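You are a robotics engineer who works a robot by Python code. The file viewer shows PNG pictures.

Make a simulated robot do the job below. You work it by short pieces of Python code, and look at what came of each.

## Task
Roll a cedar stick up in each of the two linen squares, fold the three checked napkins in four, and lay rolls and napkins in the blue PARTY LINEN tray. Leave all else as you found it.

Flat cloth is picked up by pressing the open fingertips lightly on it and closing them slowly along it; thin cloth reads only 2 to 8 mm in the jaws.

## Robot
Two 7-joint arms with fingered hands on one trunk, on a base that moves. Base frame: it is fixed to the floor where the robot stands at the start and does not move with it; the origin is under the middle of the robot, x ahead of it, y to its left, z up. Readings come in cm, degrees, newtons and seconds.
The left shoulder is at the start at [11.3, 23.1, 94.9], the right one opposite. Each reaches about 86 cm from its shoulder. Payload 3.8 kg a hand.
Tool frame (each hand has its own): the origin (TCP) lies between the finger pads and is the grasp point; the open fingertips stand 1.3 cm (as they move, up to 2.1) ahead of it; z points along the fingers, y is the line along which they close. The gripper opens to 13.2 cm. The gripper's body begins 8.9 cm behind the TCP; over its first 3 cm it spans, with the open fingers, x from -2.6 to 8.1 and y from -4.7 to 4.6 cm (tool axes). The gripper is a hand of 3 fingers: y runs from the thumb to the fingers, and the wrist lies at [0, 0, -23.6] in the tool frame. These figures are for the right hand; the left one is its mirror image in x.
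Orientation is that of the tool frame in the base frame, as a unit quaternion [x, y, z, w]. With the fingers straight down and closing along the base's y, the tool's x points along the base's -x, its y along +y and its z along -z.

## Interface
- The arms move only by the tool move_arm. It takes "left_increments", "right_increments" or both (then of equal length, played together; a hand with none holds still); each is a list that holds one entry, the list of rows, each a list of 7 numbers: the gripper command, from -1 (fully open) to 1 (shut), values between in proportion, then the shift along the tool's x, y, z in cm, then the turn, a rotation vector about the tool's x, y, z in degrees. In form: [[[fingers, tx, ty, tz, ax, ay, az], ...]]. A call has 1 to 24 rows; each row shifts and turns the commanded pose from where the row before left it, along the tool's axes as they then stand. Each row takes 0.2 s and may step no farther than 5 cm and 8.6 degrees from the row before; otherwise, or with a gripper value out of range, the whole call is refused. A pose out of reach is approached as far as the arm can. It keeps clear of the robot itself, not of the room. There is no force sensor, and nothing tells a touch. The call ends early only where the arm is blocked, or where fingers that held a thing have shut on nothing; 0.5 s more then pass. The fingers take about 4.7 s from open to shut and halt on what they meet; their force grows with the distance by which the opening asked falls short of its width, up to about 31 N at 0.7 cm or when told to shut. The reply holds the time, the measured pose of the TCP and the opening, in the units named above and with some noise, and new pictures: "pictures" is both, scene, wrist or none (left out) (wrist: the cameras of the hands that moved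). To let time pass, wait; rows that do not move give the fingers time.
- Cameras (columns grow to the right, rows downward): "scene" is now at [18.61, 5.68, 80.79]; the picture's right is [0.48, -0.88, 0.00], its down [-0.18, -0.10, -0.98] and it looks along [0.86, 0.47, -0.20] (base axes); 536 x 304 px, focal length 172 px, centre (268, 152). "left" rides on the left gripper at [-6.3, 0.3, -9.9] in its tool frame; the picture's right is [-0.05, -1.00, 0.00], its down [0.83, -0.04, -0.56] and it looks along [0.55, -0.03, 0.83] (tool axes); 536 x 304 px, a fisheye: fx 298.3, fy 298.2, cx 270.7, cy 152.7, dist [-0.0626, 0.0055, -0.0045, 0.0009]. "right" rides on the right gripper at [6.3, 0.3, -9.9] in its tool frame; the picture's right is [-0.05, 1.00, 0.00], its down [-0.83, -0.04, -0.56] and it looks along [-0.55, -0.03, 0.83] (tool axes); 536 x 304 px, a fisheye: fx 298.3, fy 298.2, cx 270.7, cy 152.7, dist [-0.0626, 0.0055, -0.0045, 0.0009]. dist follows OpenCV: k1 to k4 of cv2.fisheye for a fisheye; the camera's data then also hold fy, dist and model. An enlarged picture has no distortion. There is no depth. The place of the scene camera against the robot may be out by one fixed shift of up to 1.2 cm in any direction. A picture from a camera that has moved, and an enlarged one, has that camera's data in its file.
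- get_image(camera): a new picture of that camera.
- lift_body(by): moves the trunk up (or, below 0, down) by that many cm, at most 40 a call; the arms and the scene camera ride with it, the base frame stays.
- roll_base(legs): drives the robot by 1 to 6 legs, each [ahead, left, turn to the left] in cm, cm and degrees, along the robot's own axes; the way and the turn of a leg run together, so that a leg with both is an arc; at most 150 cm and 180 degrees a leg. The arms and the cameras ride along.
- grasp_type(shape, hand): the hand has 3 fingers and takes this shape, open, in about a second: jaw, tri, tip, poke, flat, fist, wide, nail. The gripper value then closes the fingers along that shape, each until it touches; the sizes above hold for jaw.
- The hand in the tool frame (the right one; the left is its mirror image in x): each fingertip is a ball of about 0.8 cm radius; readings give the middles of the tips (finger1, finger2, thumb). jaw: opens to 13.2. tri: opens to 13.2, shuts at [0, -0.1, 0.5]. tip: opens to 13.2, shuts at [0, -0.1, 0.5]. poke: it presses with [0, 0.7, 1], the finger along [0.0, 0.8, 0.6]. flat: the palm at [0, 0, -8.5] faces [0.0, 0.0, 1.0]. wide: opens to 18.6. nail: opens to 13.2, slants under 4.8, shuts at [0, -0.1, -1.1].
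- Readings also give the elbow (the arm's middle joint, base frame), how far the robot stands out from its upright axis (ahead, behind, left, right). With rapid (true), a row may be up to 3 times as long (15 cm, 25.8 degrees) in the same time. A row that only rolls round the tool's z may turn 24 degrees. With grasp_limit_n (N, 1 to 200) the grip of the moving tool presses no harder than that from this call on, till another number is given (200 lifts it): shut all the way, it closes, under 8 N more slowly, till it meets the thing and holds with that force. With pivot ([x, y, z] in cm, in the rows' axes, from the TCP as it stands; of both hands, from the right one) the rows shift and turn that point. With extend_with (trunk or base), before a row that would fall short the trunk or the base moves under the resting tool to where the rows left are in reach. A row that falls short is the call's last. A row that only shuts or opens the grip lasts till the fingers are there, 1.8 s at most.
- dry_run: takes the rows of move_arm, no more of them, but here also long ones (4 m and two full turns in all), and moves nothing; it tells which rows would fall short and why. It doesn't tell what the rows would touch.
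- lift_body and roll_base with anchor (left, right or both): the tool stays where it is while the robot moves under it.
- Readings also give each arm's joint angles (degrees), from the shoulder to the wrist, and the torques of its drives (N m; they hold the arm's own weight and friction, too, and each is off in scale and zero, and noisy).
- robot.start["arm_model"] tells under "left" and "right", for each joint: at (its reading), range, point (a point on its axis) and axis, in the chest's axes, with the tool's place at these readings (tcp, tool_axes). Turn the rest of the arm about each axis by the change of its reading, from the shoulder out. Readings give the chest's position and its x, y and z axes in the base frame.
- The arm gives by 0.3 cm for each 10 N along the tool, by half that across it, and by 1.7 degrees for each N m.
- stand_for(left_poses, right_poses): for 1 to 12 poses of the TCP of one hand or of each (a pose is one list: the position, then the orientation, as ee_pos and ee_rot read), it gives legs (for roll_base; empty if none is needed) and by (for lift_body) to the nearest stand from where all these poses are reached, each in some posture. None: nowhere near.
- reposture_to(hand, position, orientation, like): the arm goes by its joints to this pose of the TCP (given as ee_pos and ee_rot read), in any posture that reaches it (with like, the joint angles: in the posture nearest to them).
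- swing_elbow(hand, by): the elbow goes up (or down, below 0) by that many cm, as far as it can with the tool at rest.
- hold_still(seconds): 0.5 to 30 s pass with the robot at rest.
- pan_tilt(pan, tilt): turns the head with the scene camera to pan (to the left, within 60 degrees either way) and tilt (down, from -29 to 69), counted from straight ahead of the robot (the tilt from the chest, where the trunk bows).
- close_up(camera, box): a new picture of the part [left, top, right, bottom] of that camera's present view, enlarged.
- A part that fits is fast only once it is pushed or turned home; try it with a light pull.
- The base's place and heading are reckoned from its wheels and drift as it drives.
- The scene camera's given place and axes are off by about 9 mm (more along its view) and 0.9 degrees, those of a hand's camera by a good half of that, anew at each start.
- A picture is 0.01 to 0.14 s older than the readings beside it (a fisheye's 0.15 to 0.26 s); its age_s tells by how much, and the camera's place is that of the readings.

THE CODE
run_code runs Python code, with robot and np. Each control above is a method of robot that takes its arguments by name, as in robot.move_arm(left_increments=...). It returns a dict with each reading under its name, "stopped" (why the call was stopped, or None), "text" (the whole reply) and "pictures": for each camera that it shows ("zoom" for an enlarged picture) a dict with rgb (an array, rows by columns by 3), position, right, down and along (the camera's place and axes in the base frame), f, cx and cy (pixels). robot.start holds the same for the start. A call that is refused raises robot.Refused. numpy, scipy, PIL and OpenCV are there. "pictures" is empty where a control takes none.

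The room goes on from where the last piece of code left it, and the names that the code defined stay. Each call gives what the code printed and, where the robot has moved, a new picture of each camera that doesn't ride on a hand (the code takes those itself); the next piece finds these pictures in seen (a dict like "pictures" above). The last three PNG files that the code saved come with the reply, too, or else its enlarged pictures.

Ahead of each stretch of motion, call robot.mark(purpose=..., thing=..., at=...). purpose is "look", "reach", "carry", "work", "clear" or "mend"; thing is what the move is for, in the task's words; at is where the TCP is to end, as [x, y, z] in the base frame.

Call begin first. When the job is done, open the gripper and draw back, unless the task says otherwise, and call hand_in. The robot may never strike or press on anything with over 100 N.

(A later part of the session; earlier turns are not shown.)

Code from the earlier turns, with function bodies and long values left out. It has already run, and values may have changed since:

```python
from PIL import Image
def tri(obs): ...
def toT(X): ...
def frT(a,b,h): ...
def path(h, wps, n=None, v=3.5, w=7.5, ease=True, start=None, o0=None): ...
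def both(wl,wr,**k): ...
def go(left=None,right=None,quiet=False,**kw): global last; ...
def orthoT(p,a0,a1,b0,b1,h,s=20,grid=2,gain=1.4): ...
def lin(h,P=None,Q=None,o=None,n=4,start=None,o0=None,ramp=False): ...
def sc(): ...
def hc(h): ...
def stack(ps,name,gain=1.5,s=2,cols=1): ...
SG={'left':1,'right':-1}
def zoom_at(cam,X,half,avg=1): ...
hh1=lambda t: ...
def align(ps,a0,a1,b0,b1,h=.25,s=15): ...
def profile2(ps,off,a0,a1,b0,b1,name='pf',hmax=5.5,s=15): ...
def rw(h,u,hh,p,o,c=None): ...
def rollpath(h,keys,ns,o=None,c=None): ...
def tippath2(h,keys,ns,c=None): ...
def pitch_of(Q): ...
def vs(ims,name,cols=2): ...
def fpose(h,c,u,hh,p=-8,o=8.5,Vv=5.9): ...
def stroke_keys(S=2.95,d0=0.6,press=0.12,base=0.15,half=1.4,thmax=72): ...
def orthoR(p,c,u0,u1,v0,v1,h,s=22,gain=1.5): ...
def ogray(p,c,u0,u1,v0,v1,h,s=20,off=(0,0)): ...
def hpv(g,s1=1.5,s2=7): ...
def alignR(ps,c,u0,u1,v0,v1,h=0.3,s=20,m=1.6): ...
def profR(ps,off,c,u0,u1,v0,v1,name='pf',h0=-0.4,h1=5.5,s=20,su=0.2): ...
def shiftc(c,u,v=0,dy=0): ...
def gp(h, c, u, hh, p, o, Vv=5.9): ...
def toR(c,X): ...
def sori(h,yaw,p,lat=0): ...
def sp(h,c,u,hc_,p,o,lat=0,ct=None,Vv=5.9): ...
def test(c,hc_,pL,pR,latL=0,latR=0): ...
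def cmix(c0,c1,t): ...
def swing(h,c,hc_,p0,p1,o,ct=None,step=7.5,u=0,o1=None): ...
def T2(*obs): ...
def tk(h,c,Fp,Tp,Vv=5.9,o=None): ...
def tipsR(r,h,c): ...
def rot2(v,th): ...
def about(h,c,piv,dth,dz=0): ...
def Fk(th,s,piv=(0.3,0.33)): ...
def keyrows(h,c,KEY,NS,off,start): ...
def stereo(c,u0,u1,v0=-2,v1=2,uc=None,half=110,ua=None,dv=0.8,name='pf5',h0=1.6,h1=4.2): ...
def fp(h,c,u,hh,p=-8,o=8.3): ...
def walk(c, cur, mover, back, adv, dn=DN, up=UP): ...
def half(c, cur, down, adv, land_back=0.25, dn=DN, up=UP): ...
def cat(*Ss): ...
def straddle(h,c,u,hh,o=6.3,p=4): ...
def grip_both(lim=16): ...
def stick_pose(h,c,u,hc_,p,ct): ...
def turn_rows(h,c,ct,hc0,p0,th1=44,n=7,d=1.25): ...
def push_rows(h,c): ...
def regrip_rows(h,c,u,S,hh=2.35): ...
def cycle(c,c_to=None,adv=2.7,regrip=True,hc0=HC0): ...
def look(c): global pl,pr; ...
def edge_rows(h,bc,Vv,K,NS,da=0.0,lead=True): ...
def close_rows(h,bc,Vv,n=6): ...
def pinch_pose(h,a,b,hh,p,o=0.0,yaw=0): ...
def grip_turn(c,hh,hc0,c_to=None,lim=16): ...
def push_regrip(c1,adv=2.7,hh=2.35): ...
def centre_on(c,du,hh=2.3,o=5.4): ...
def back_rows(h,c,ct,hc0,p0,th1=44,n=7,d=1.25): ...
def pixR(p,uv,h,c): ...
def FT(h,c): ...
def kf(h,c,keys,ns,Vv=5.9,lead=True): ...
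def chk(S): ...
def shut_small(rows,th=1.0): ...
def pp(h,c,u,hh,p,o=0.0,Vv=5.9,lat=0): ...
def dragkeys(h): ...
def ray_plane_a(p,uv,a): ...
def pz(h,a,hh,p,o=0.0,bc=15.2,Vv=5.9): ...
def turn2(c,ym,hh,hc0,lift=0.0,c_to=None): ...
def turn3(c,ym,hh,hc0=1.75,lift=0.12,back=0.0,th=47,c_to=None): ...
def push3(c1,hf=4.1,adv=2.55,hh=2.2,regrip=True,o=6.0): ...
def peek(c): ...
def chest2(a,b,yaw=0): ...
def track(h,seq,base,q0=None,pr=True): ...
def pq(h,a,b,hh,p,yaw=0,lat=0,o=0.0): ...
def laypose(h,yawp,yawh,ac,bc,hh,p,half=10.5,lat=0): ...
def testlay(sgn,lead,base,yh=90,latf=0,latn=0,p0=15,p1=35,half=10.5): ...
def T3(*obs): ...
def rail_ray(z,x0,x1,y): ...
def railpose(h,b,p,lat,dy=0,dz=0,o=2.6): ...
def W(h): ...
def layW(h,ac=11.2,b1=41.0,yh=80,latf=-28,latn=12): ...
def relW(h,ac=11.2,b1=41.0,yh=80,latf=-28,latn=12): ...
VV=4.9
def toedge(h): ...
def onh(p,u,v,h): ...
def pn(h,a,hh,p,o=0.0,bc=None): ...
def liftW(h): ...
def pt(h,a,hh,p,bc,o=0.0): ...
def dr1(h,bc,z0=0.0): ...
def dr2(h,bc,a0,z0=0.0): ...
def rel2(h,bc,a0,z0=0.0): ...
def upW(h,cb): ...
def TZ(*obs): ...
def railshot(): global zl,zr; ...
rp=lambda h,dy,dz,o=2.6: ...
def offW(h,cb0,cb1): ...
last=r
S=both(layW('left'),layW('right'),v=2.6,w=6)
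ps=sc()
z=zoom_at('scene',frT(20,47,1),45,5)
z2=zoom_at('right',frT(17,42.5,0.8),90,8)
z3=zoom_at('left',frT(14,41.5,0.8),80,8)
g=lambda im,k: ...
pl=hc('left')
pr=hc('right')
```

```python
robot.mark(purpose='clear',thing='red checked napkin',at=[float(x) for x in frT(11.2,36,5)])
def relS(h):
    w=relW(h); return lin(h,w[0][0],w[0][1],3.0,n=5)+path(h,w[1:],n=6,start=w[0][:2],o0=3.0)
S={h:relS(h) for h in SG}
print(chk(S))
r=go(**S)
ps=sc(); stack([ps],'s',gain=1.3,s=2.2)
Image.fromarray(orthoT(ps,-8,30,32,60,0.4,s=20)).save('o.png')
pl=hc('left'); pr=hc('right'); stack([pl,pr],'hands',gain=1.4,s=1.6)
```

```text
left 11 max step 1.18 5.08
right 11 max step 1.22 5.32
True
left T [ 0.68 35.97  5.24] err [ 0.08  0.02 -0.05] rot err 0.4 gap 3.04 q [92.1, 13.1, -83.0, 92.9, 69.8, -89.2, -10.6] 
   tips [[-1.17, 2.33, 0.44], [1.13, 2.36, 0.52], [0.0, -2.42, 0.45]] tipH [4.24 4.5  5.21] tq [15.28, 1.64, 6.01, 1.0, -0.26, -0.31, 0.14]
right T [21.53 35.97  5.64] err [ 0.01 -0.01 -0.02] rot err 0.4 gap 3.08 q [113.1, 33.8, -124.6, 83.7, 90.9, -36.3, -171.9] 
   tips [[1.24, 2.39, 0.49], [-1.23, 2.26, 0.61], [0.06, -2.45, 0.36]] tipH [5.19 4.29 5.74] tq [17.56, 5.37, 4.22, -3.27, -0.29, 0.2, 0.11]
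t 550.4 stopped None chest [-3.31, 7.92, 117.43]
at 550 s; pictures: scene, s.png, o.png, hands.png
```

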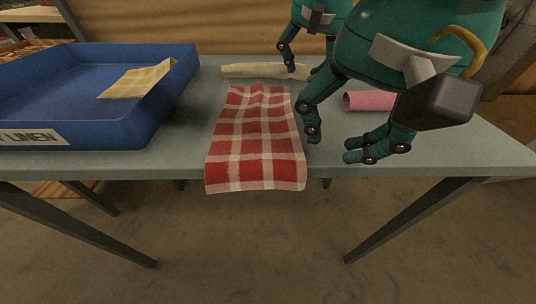

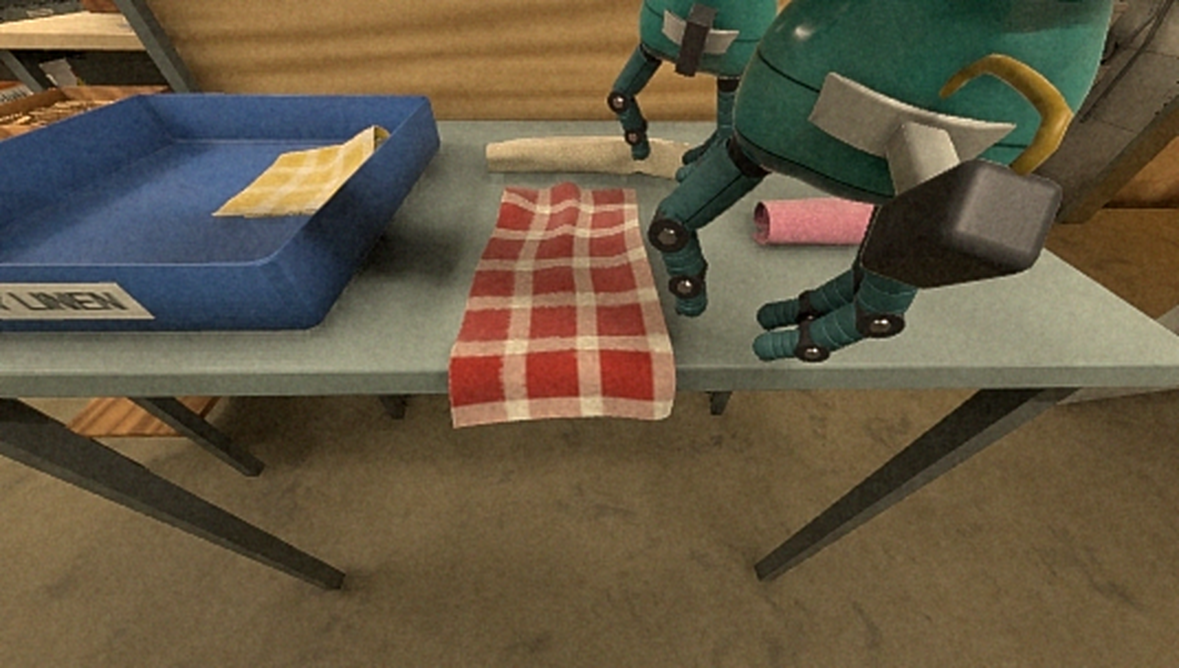

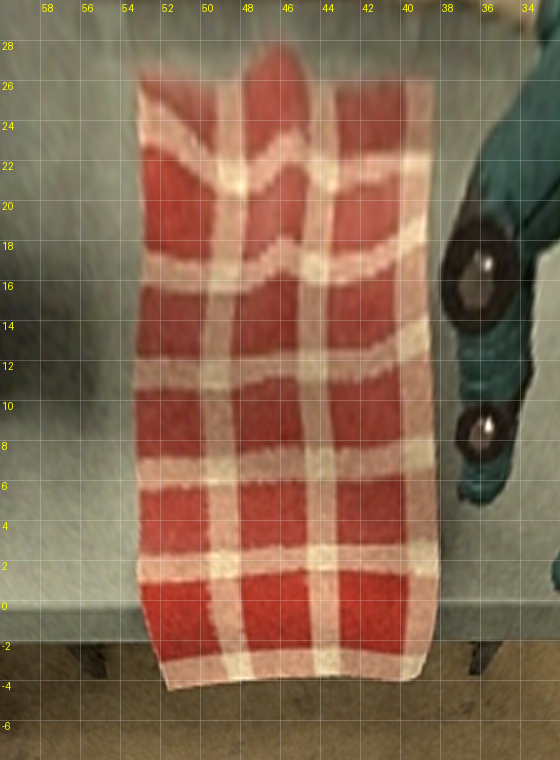

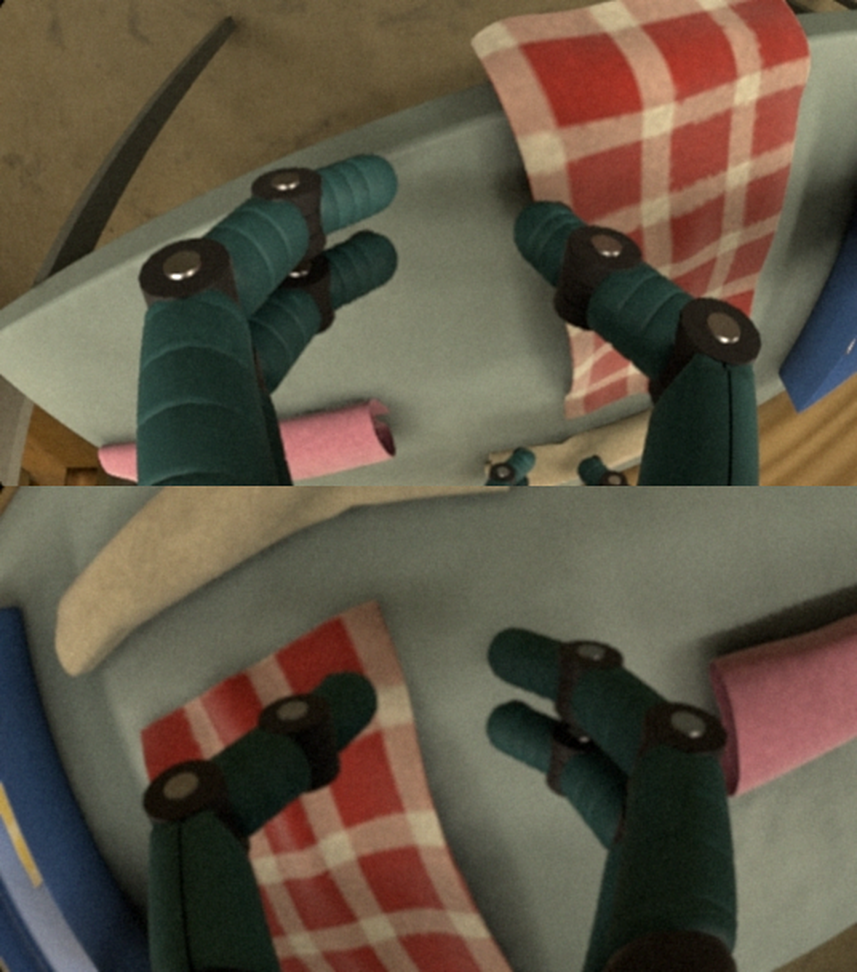

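```python
robot.mark(purpose='reach',thing='red checked napkin',at=[float(x) for x in frT(-1.5,45.9,0)])
BC=45.9; cE=(0,BC,0)
S=both(toedge('left'),toedge('right'),v=3,w=8)
okk=chk(S); print(okk)
for h in SG: track(h,S[h],(-37.44,44.2,0.2))
if okk:
    r=go(**S)
    pl=hc('left'); pr=hc('right'); stack([pl,pr],'hands',gain=1.5,s=2)
    z=zoom_at('scene',frT(0,BC,0),70,4); stack([z],'z',gain=1.4,s=1.6)
```

```text
left 16 max step 3.14 7.14
right 16 max step 3.14 7.53
True
left maxerr 0.00 q end [  84   37 -102  129   33  -87  -58] margin [ 75  38  45  15  92  25 102]
right maxerr 0.00 q end [ 112   18 -124  124   43  -66  -31] margin [42 41 22 20 65 49  3]
left T [-1.79 50.78  0.27] err [-0.06 -0.02  0.01] rot err 0.2 gap 9.16 q [83.5, 35.6, -102.1, 128.7, 32.7, -86.6, -57.8] 
   tips [[-1.13, 5.44, 0.44], [1.24, 5.43, 0.5], [0.01, -5.47, 0.39]] tipH [-2.87 -2.91  2.71] tq [13.37, 1.98, 4.76, 1.87, -0.5, -0.27, 0.03]
right T [-1.86 40.97  0.27] err [-0.12 -0.03  0.01] rot err 0.4 gap 9.18 q [113.6, 16.9, -126.4, 124.6, 43.1, -64.5, -28.8] 
   tips [[1.2, 5.34, 0.56], [-1.24, 5.39, 0.5], [-0.08, -5.47, 0.36]] tipH [-2.89 -2.87  2.7 ] tq [13.39, 5.01, 3.33, -0.03, -0.06, -0.3, -0.01]
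t 554.0 stopped None chest [-3.36, 7.92, 117.48]
at 554 s; pictures: scene, hands.png, z.png
```

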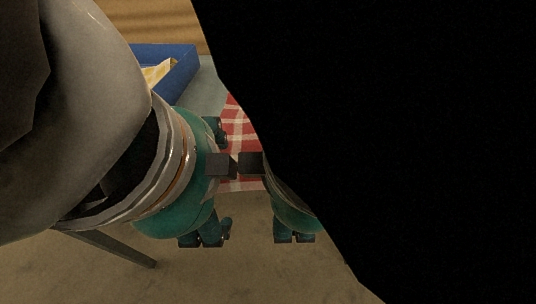

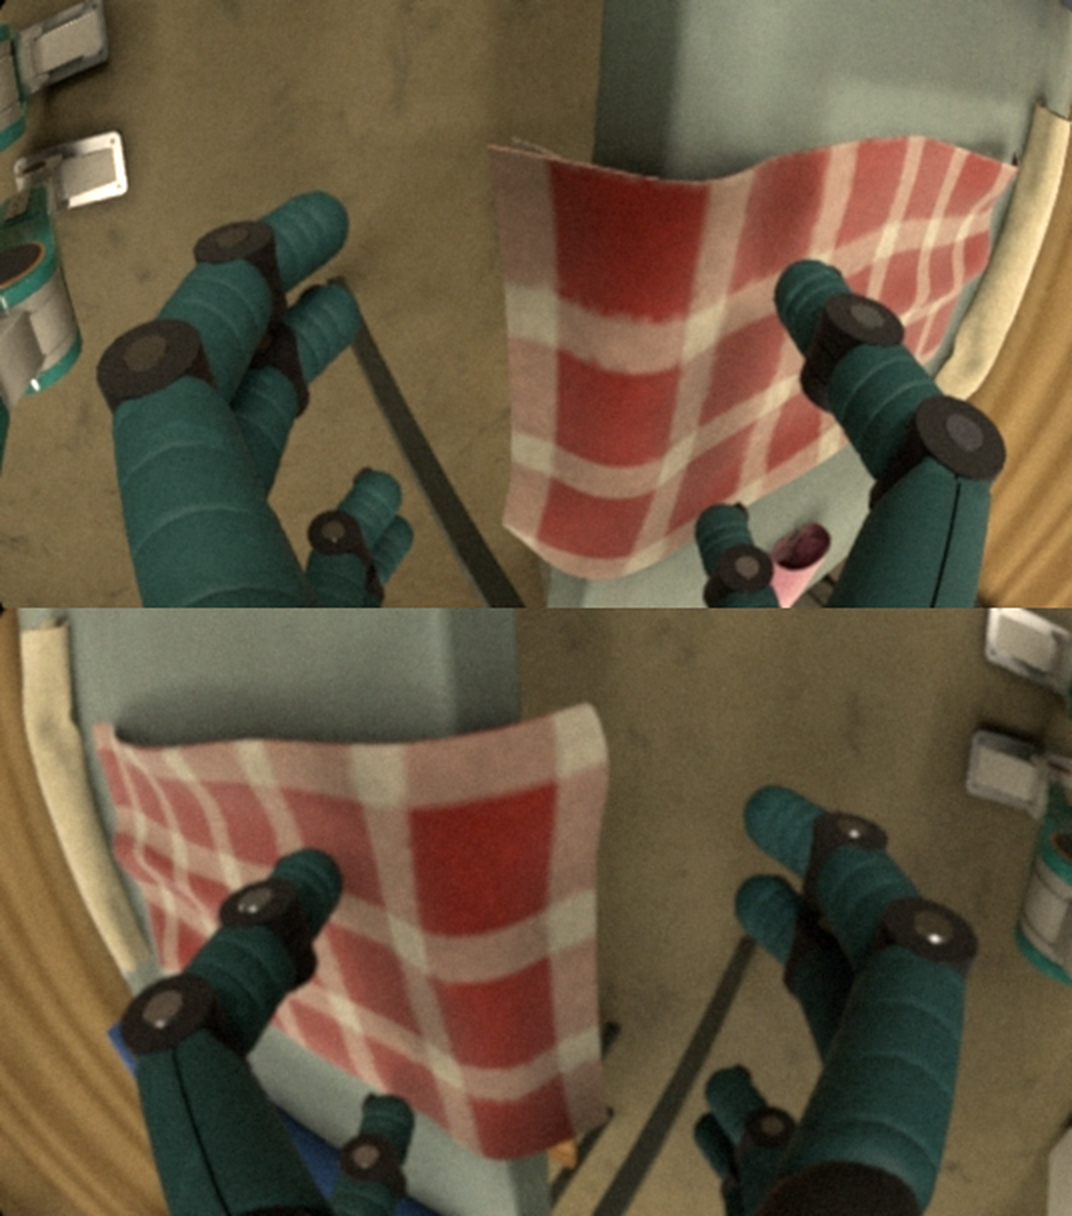

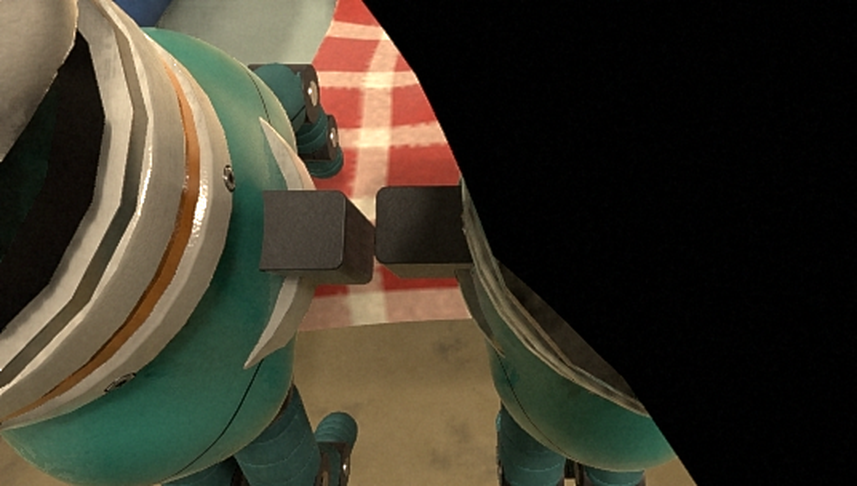

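```python
print('L top',onh(pl,677,100,-0.12),'low',onh(pl,596,100,-2.8))
print('R top',onh(pr,449,680-608,-0.12),'low',onh(pr,517,680-608,-2.8))
print('L corner',T3((pl,488,146),(pr,610,1112-608)))
print('R corner',T3((pl,503,524),(pr,592,705-608)))
print('mid',T3((pl,512,452),(pr,598,918-608)))
print('L edge',onh(pl,700,182,0.4),'R edge',onh(pr,400,743-608,1.0))
```

```text
L top [ 0.65 54.32 -0.12] low [ 0.62 53.59 -2.8 ]
R top [ 0.43 36.8  -0.12] low [ 0.47 37.39 -2.8 ]
L corner (array([-2.2 , 52.74, -2.97]), [0.1, 0.1])
R corner (array([-1.45, 37.97, -3.2 ]), [0.07, 0.07])
mid (array([-1.85, 43.46, -2.22]), [0.11, 0.11])
L edge [ 1.13 52.65  0.4 ] R edge [ 1.   37.92  1.  ]
at 554 s; pictures: none, as the robot has not moved
```

```python
TA={'left':0.85,'right':0.65}; BC=45.5; cE=(0,BC,0)
KN2=[(-4.0,-4.5,2.6,2.3),(-1.7,-4.45,3.4,2.2),(-1.5,-2.6,2.6,2.3),(-1.9,-1.0,1.6,2.6),(-2.4,-0.1,0.3,2.7)]
S={h:edge_rows(h,BC,VV,KN2,[3,3,3,3,2]) for h in SG}
okk=chk(S); print(okk)
if okk:
    r=go(**S)
    pl=hc('left'); pr=hc('right'); stack([pl,pr],'hands',gain=1.5,s=2)
```

```text
left 14 max step 0.77 6.41
right 14 max step 0.7 6.64
True
left T [-0.55 50.39  1.59] err [-0.01 -0.01 -0.04] rot err 0.3 gap 2.76 q [82.5, 29.7, -108.4, 129.4, 17.1, -99.6, -50.4] 
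   tips [[-1.17, 2.07, 0.49], [1.22, 2.06, 0.54], [0.0, -2.13, 0.34]] tipH [-0.24 -0.26  2.88] tq [12.87, 1.29, 4.23, 2.16, -0.75, -0.5, 0.07]
right T [-0.79 40.59  1.67] err [-0.05 -0.01 -0.  ] rot err 0.3 gap 2.44 q [110.8, 9.3, -129.6, 126.5, 34.0, -85.3, -17.3] 
   tips [[1.24, 2.06, 0.56], [-1.18, 1.98, 0.52], [0.0, -1.9, 0.29]] tipH [-0.21 -0.13  2.86] tq [13.06, 4.54, 2.86, 1.11, -0.15, -0.74, 0.07]
t 557.3 stopped None chest [-3.34, 7.92, 117.46]
at 557 s; pictures: scene, hands.png
```

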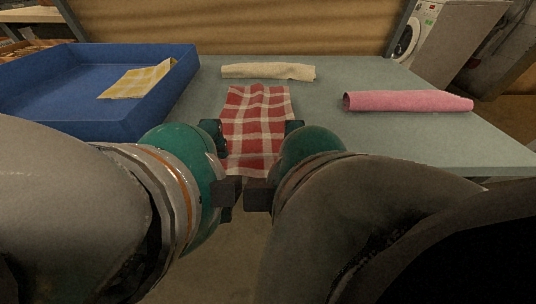

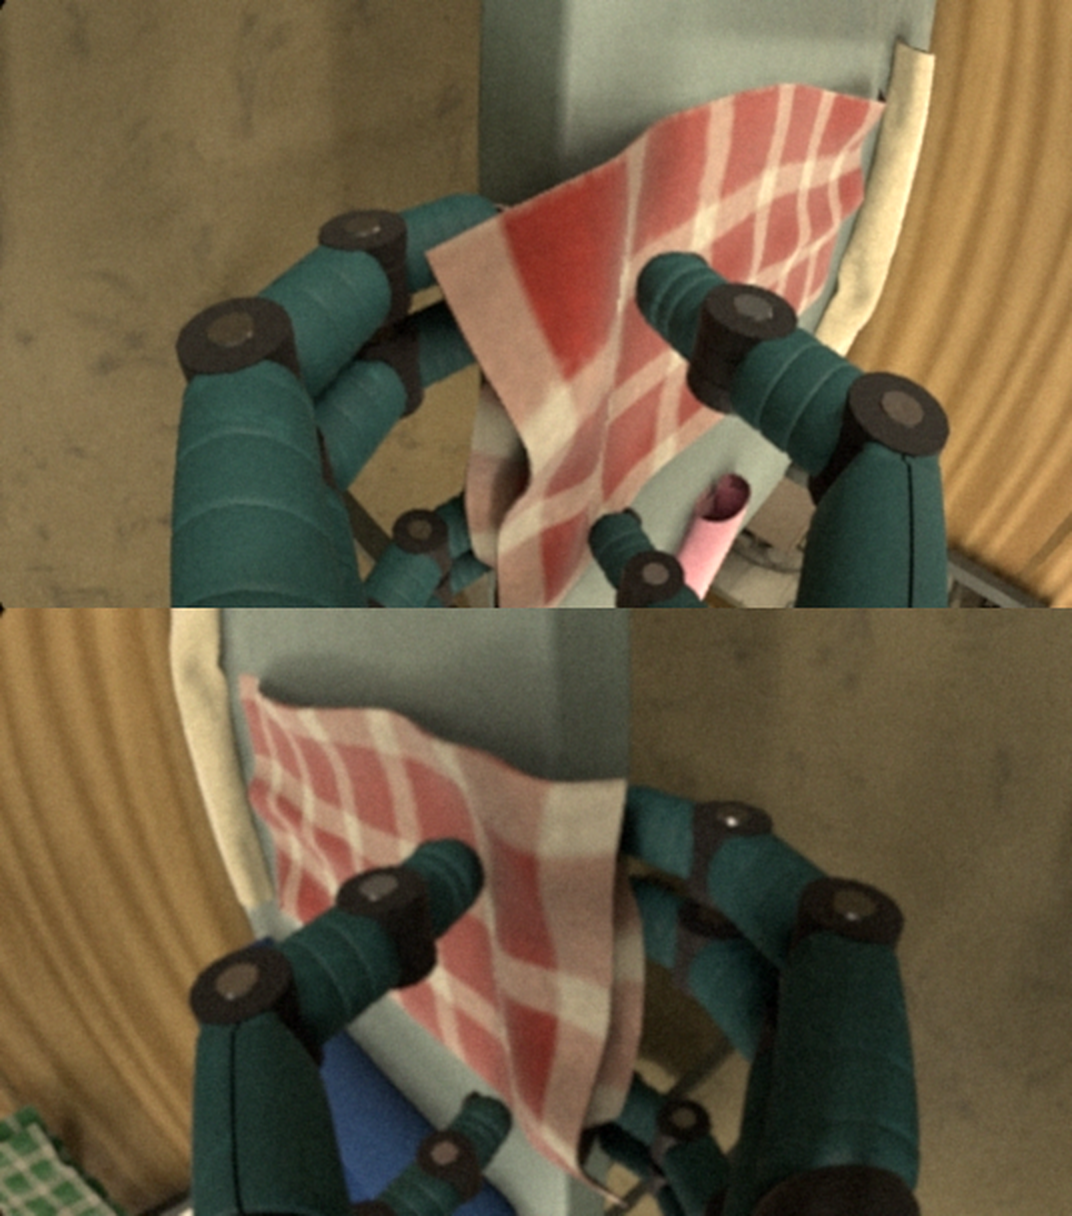

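```python
z1=zoom_at('left',frT(-1.5,51,0.7),70,5); z2=zoom_at('right',frT(-1.5,49.5,0.7),45,5); z3=zoom_at('right',frT(-1.5,40,0.7),70,5); z4=zoom_at('left',frT(-1.5,42,0.7),45,5)
stack([z1,z2['rgb']*1.3,z3['rgb']*1.3,z4],'z',gain=1.7,s=1.1,cols=2)
```

```text
at 557 s; pictures: z.png
```

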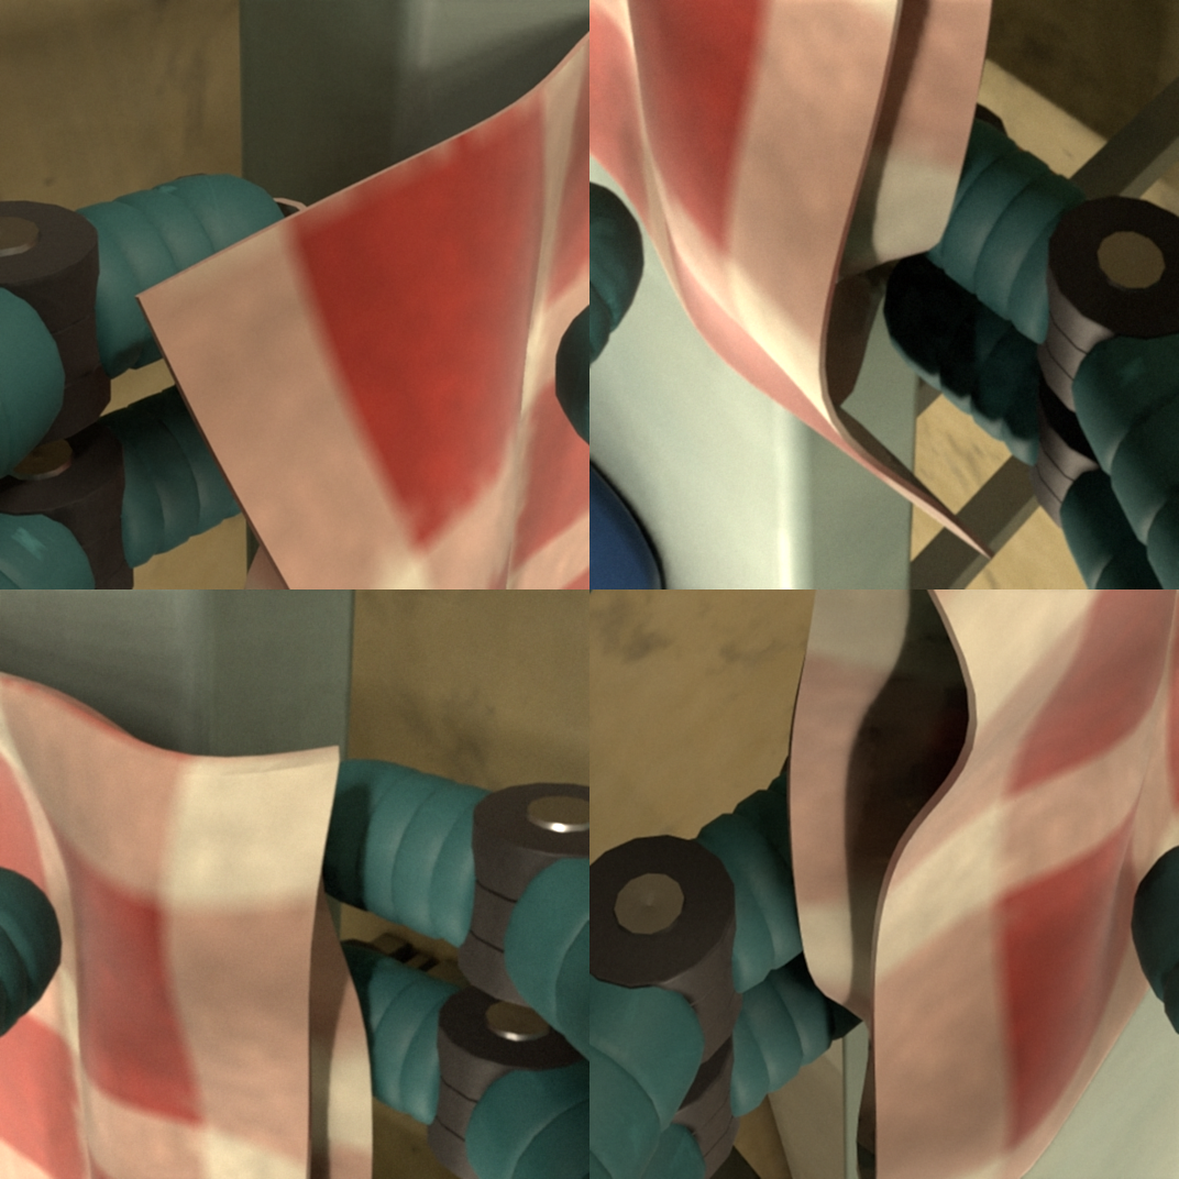

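```python
robot.mark(purpose='mend',thing='red checked napkin',at=[float(x) for x in frT(-1.5,50.4,0)])
S={'left':edge_rows('left',BC,VV,[(-3.0,-2.2,1.9,2.7),(-3.3,-4.6,3.4,2.3)],[3,4])}
okk=chk(S); print(okk)
if okk:
    r=go(**S)
    pl=hc('left'); pr=hc('right'); stack([pl,pr],'hands',gain=1.5,s=2)
    z1=zoom_at('left',frT(-1.5,51,-2),70,5); z2=zoom_at('right',frT(-1.5,50.5,-2),45,5)
    stack([z1,z2['rgb']*1.3],'z',gain=1.7,s=1.1,cols=2)
```

```text
left 7 max step 0.39 1.0
True
left T [ 0.59 50.47 -0.84] err [ 0.02  0.07 -0.02] rot err 0.5 gap 7.76 q [81.0, 29.5, -109.9, 124.7, 15.2, -95.5, -51.0] 
   tips [[-1.22, 4.69, 0.43], [1.16, 4.85, 0.54], [0.01, -4.86, 0.46]] tipH [-4.48 -4.68  2.3 ] tq [13.19, 1.6, 4.36, 2.54, -0.71, -0.46, 0.08]
t 559.2 stopped None chest [-3.34, 7.92, 117.46]
at 559 s; pictures: scene, hands.png, z.png
```

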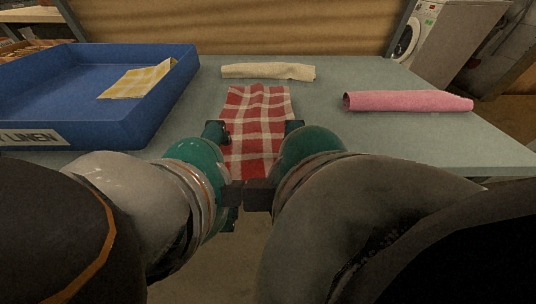

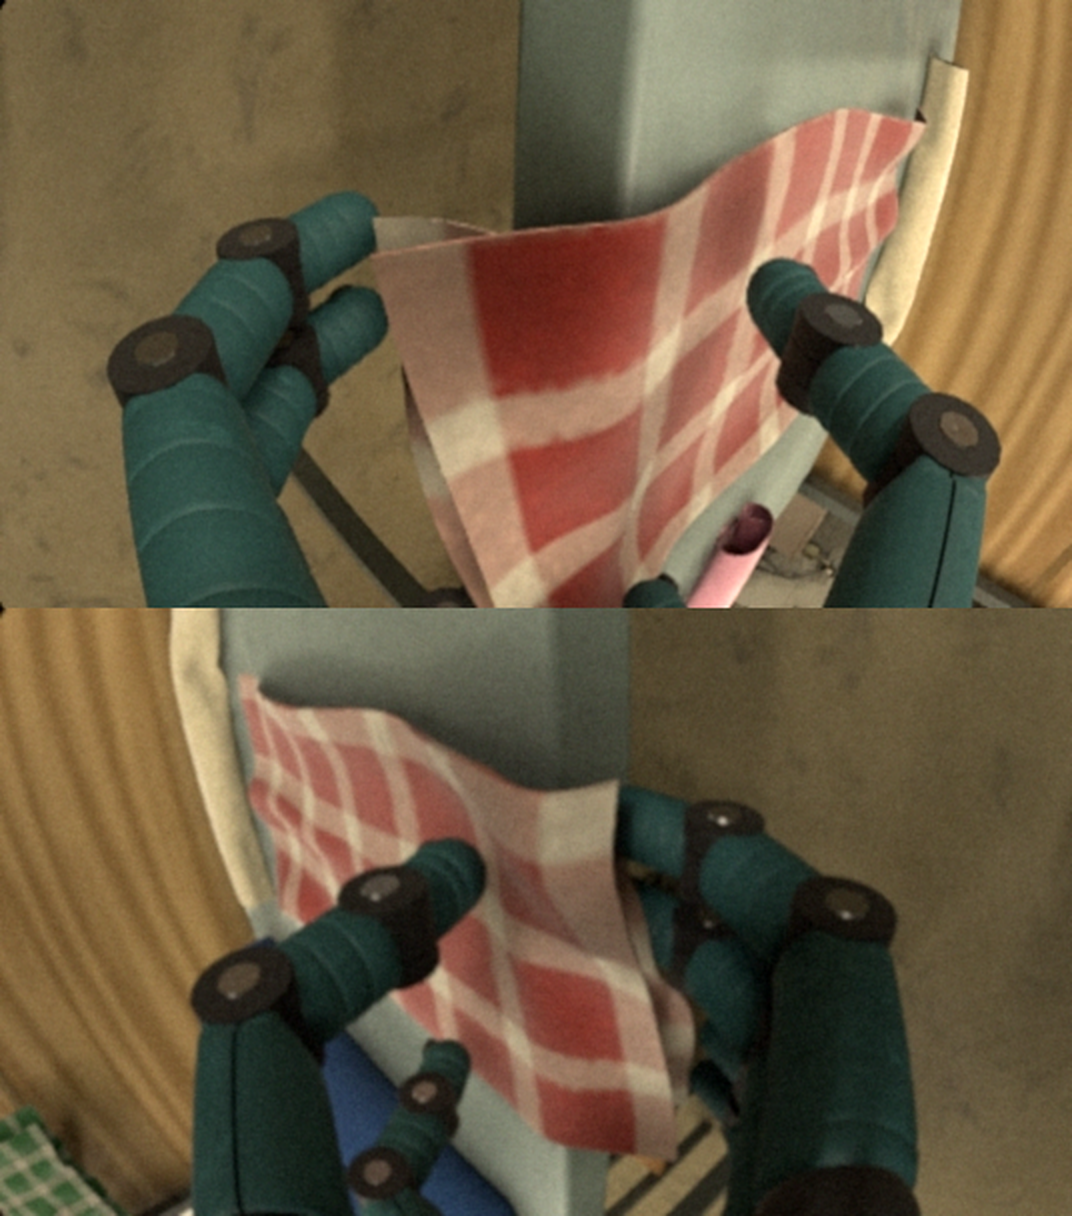

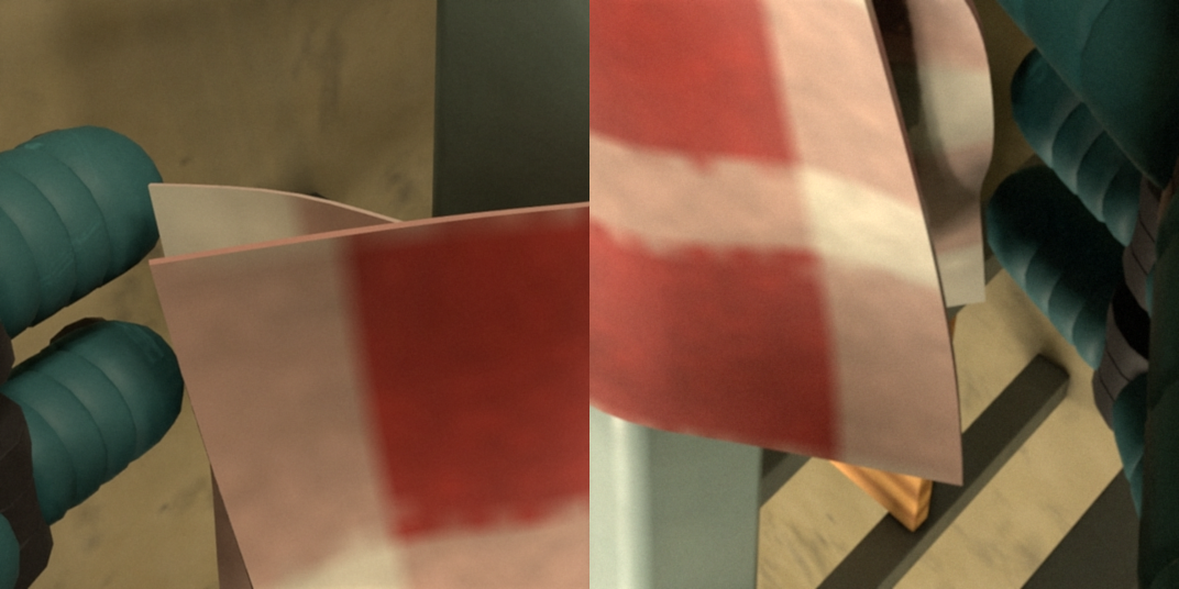

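```python
def TZ(*obs,s=1.1):
    X,e=tri([(p,u/s,v/s) for p,u,v in obs]); return np.round(toT(X),2),e
print('lower corner',TZ((z1,149,184),(z2,984-589.6,301)))
print('upper corner',TZ((z1,150,260),(z2,962-589.6,485)))
print(tipsR(last,'left',cE))
```

```text
lower corner (array([-2.27, 51.88, -3.56]), [0.08, 0.08])
upper corner (array([-3.43, 52.37, -1.53]), [0.06, 0.06])
(array([-2.41, -4.58]), array([4.32, 2.3 ]))
at 559 s; pictures: none, as the robot has not moved
```

```python
KA=[(-2.0,-4.85,4.2,2.1),(-0.95,-4.65,4.5,2.0),(-1.65,-3.66,3.5,2.2),(-2.3,-2.6,2.3,2.4),(-2.65,-1.4,1.2,2.6),(-2.5,-0.1,0.3,2.7)]
S={'left':edge_rows('left',BC,VV,KA,[2,2,2,2,2,2])}
okk=chk(S); print(okk)
if okk:
    r=go(**S)
    pl=hc('left'); pr=hc('right'); stack([pl,pr],'hands',gain=1.5,s=2)
    z1=zoom_at('left',frT(-1.5,51,0.7),70,5); z2=zoom_at('right',frT(-1.5,49.5,0.7),45,5); z3=zoom_at('right',frT(-1.5,40,0.7),70,5); z4=zoom_at('left',frT(-1.5,42,0.7),45,5)
    stack([z1,z2['rgb']*1.3,z3['rgb']*1.3,z4],'z',gain=1.7,s=1.1,cols=2)
```

```text
left 12 max step 0.64 1.7
True
left T [-0.56 50.46  1.63] err [ 0.02  0.06 -0.  ] rot err 0.1 gap 2.84 q [82.4, 30.4, -107.7, 129.6, 17.8, -98.8, -51.3] 
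   tips [[-1.2, 2.09, 0.53], [1.13, 2.24, 0.51], [0.03, -2.28, 0.48]] tipH [-0.22 -0.31  2.9 ] tq [13.56, 1.3, 4.55, 2.52, -0.61, -0.53, 0.09]
t 562.2 stopped None chest [-3.34, 7.92, 117.46]
at 562 s; pictures: scene, hands.png, z.png
```

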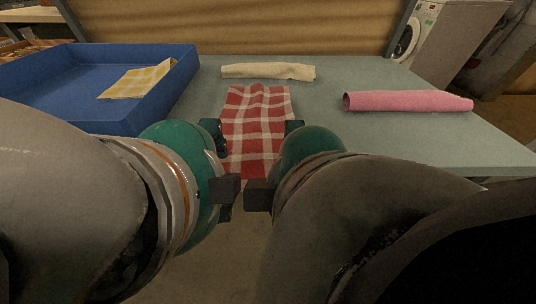

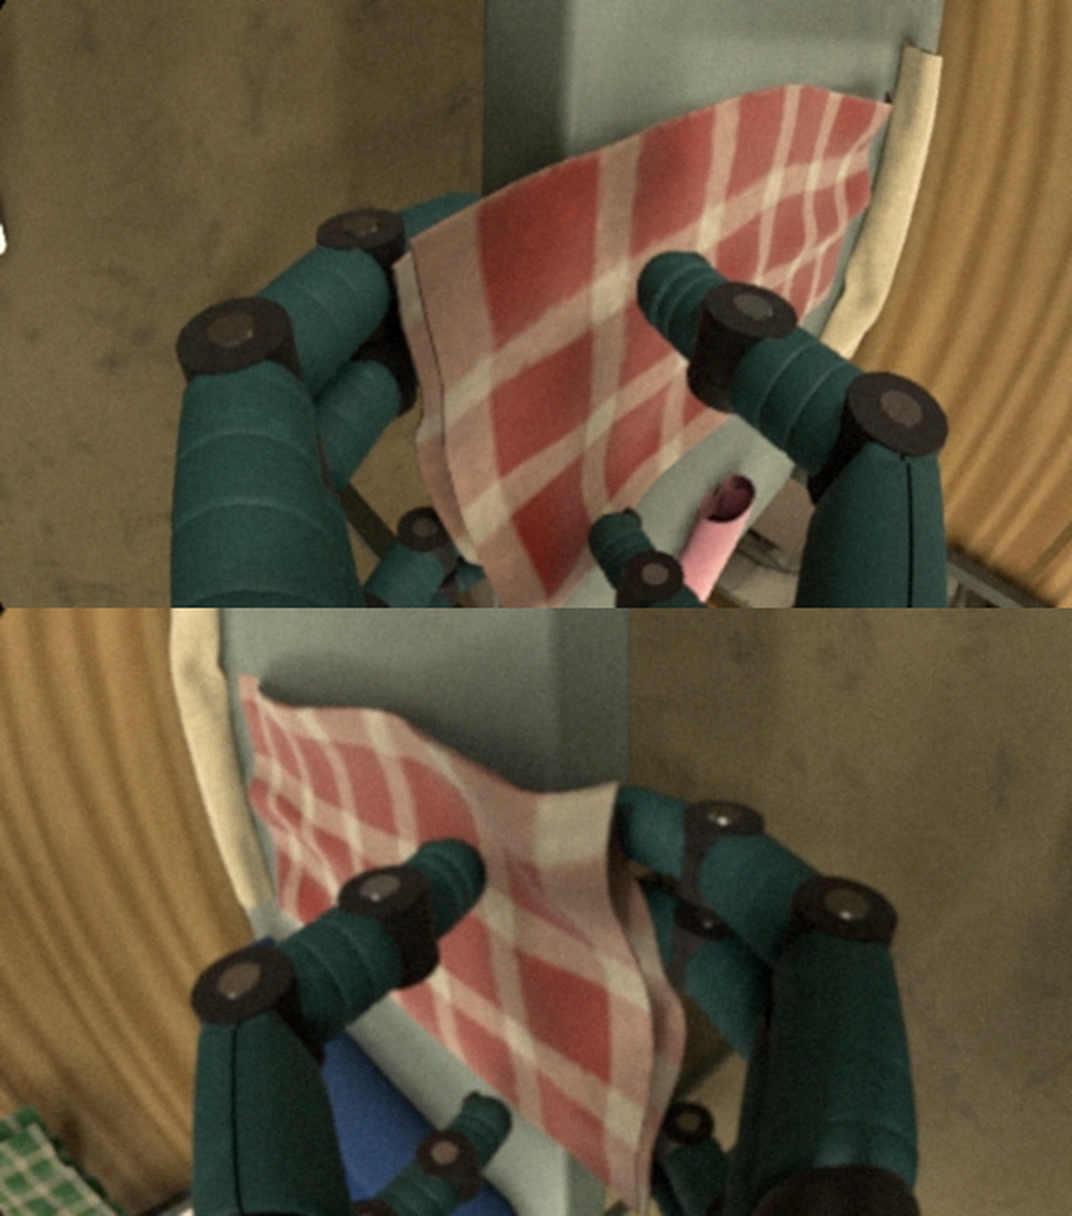

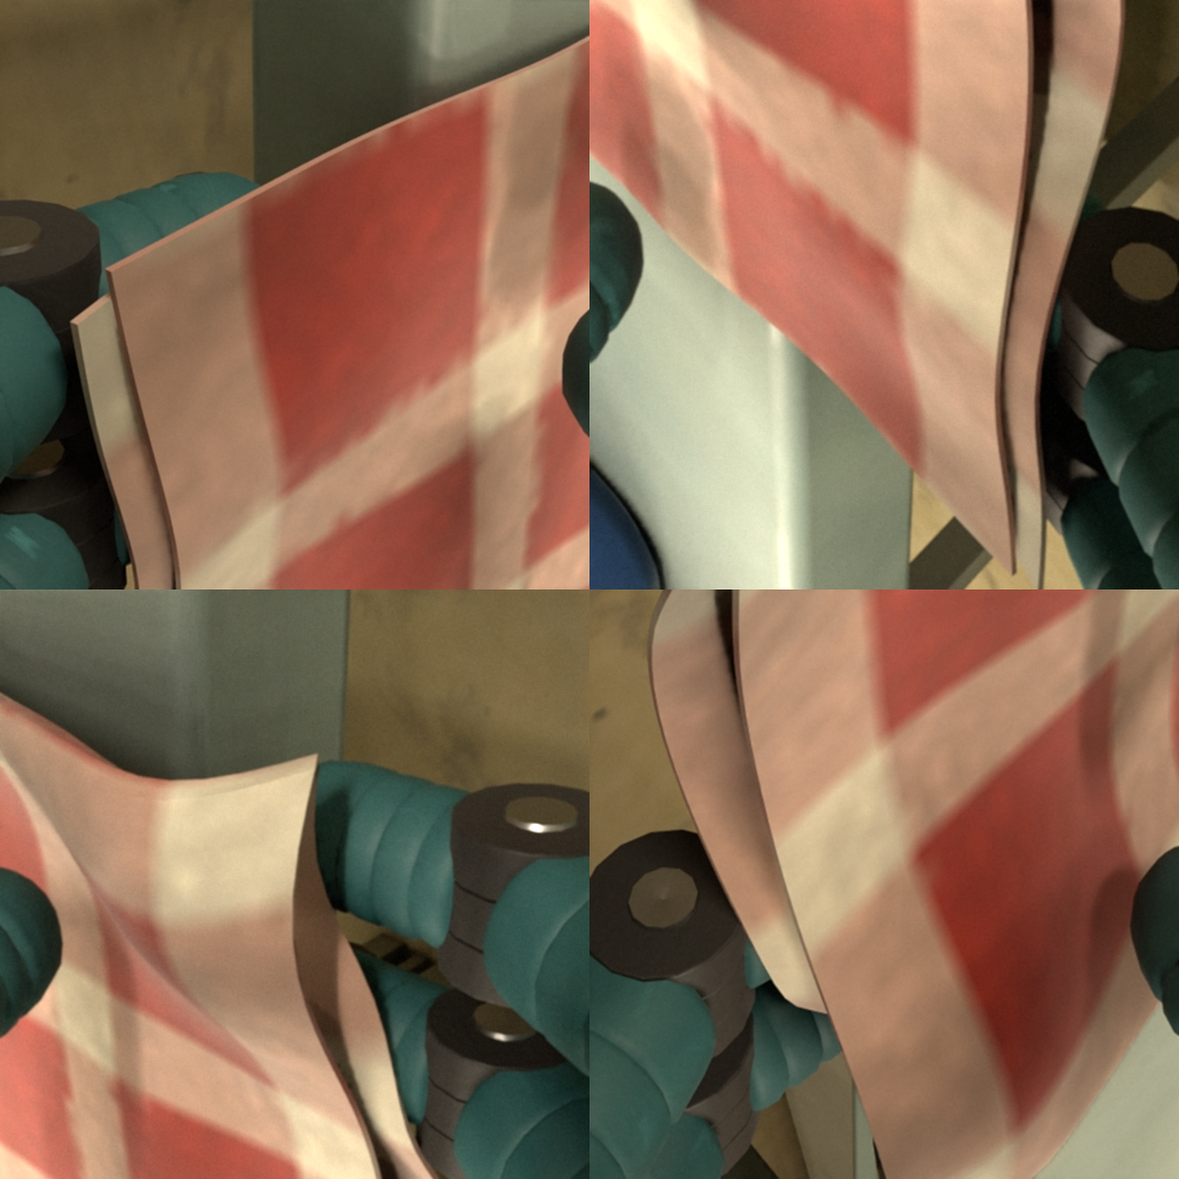

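```python
KB=[(-3.0,-2.2,1.9,2.7),(-2.8,-4.4,3.6,2.4),(-0.95,-4.4,4.5,2.2),(-1.6,-3.4,3.5,2.3),(-2.25,-2.4,2.3,2.5),(-2.55,-1.3,1.2,2.7),(-2.4,-0.1,0.3,2.7)]
S={'right':edge_rows('right',BC,VV,KB,[3,4,3,2,2,2,2])}
okk=chk(S); print(okk)
if okk:
    r=go(**S)
    pl=hc('left'); pr=hc('right'); stack([pl,pr],'hands',gain=1.5,s=2)
    z1=zoom_at('left',frT(-1.5,51,0.7),70,5); z2=zoom_at('right',frT(-1.5,49.5,0.7),45,5); z3=zoom_at('right',frT(-1.5,40,0.7),70,5); z4=zoom_at('left',frT(-1.5,42,0.7),45,5)
    stack([z1,z2['rgb']*1.3,z3['rgb']*1.3,z4],'z',gain=1.7,s=1.1,cols=2)
```

```text
right 18 max step 0.62 2.09
True
right T [-0.78 40.59  1.7 ] err [-0.04 -0.01  0.03] rot err 0.3 gap 2.64 q [110.9, 9.1, -129.8, 126.6, 33.8, -85.5, -17.1] 
   tips [[1.3, 2.13, 0.48], [-1.19, 2.11, 0.53], [0.0, -2.08, 0.38]] tipH [-0.18 -0.21  2.97] tq [12.5, 4.42, 2.77, 0.66, -0.19, -0.62, 0.04]
t 566.4 stopped None chest [-3.33, 7.92, 117.45]
at 567 s; pictures: scene, hands.png, z.png
```

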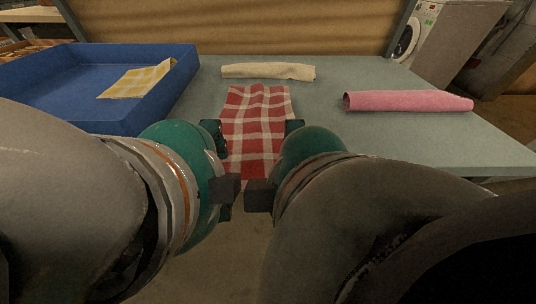

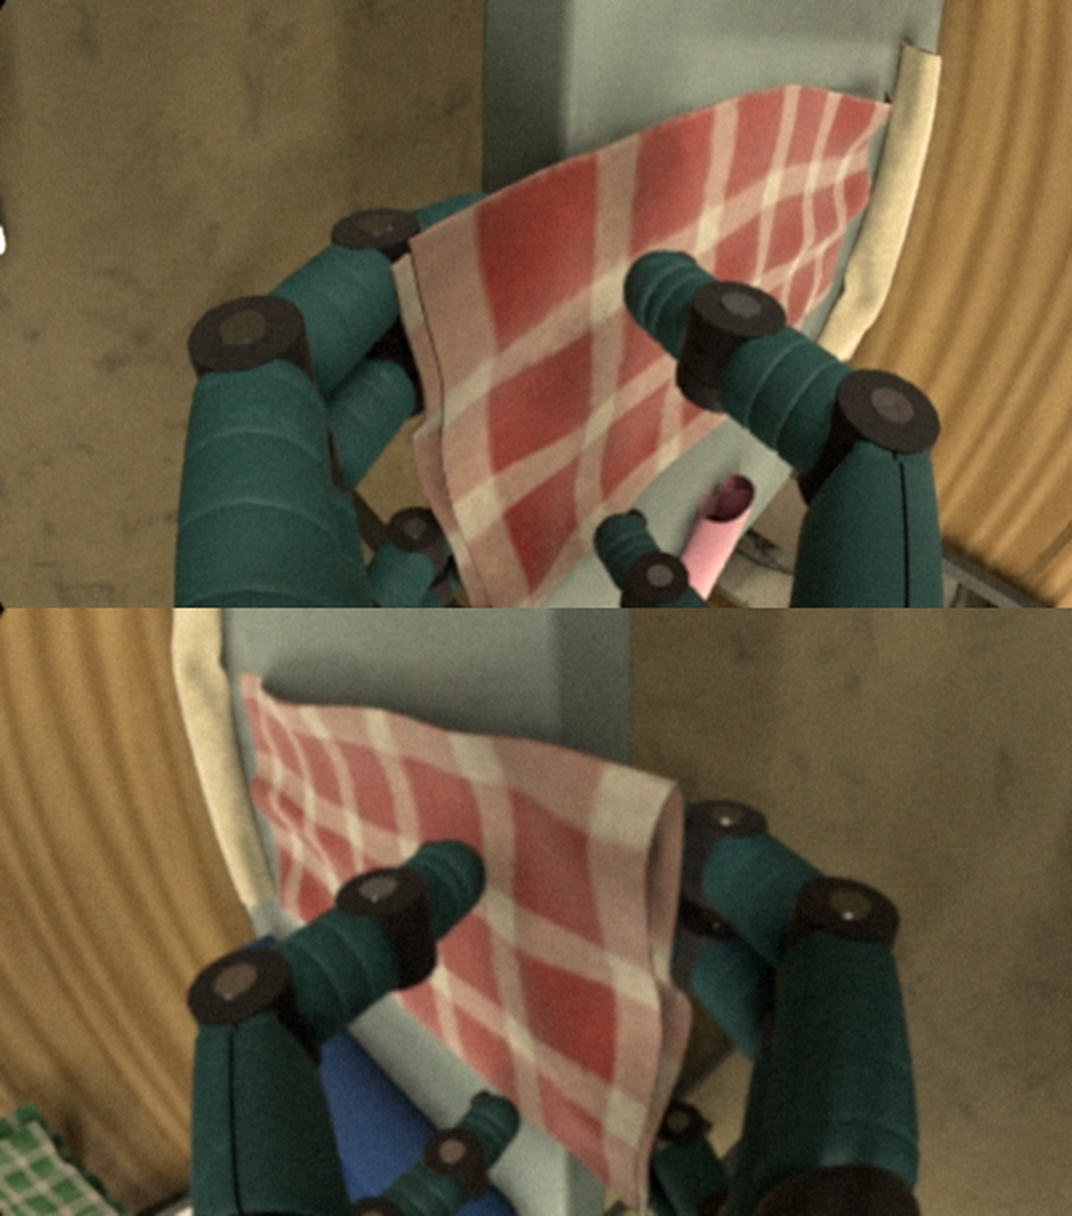

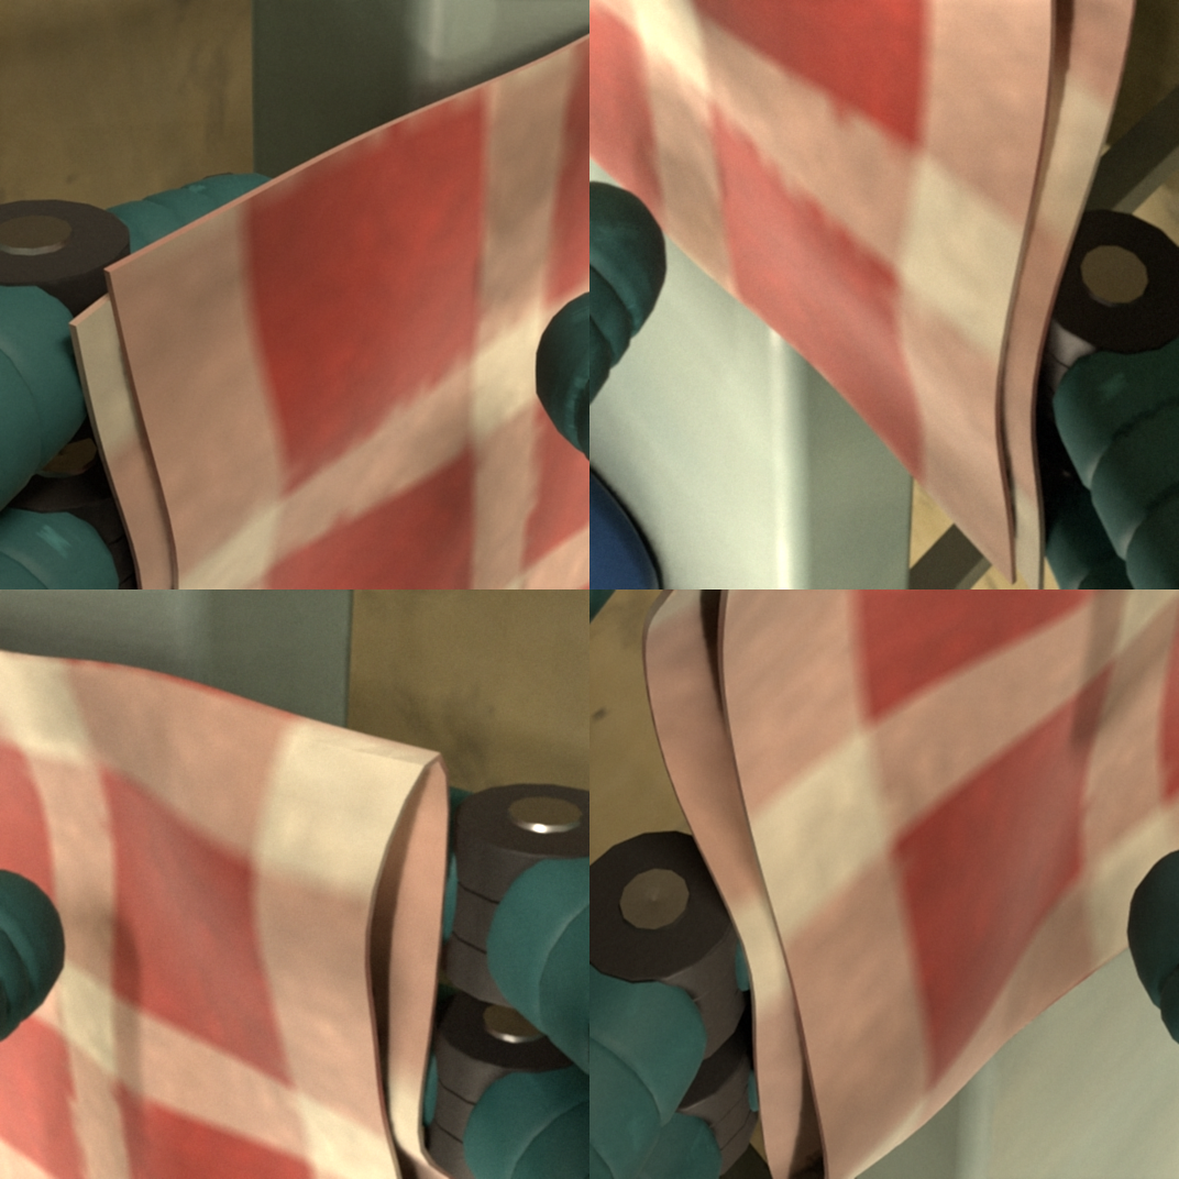

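```python
robot.mark(purpose='work',thing='red checked napkin',at=[float(x) for x in frT(-1,45.5,1)])
S={h:lin(h,*pn(h,-1.9,1.05,45)[:2],o=0,n=3) for h in SG}
okk=chk(S); print(okk)
if okk:
    r=go(**S,grasp_limit_n=12)
    pl=hc('left'); pr=hc('right'); stack([pl,pr],'hands',gain=1.5,s=2)
    S=both(liftW('left'),liftW('right'),v=3,w=6); print(chk(S))
```

```text
left 3 max step 0.28 0.0
right 3 max step 0.29 0.68
True
left T [-1.41 50.45  1.37] err [-0.    0.05 -0.03] rot err 0.1 gap 0.0 q [81.7, 29.6, -108.2, 130.2, 17.1, -100.3, -50.5] 
   tips [[-1.24, 0.8, 0.61], [1.17, 0.62, 0.59], [-0.02, -0.94, 0.47]] tipH [0.37 0.52 1.7 ] tq [12.71, 1.22, 4.25, 2.43, -0.61, -0.46, 0.06]
right T [-1.7  40.55  1.52] err [-0.1  -0.05  0.02] rot err 0.3 gap 0.0 q [110.9, 9.6, -129.0, 127.6, 34.7, -84.4, -17.5] 
   tips [[1.14, 0.78, 0.53], [-1.19, 0.86, 0.6], [0.02, -0.71, 0.46]] tipH [0.6  0.48 1.7 ] tq [12.66, 4.66, 3.01, 0.63, -0.15, -0.57, 0.04]
t 567.8 stopped None chest [-3.33, 7.92, 117.46]
left 18 max step 3.07 5.51
right 18 max step 3.07 5.51
True
at 569 s; pictures: scene, hands.png
```

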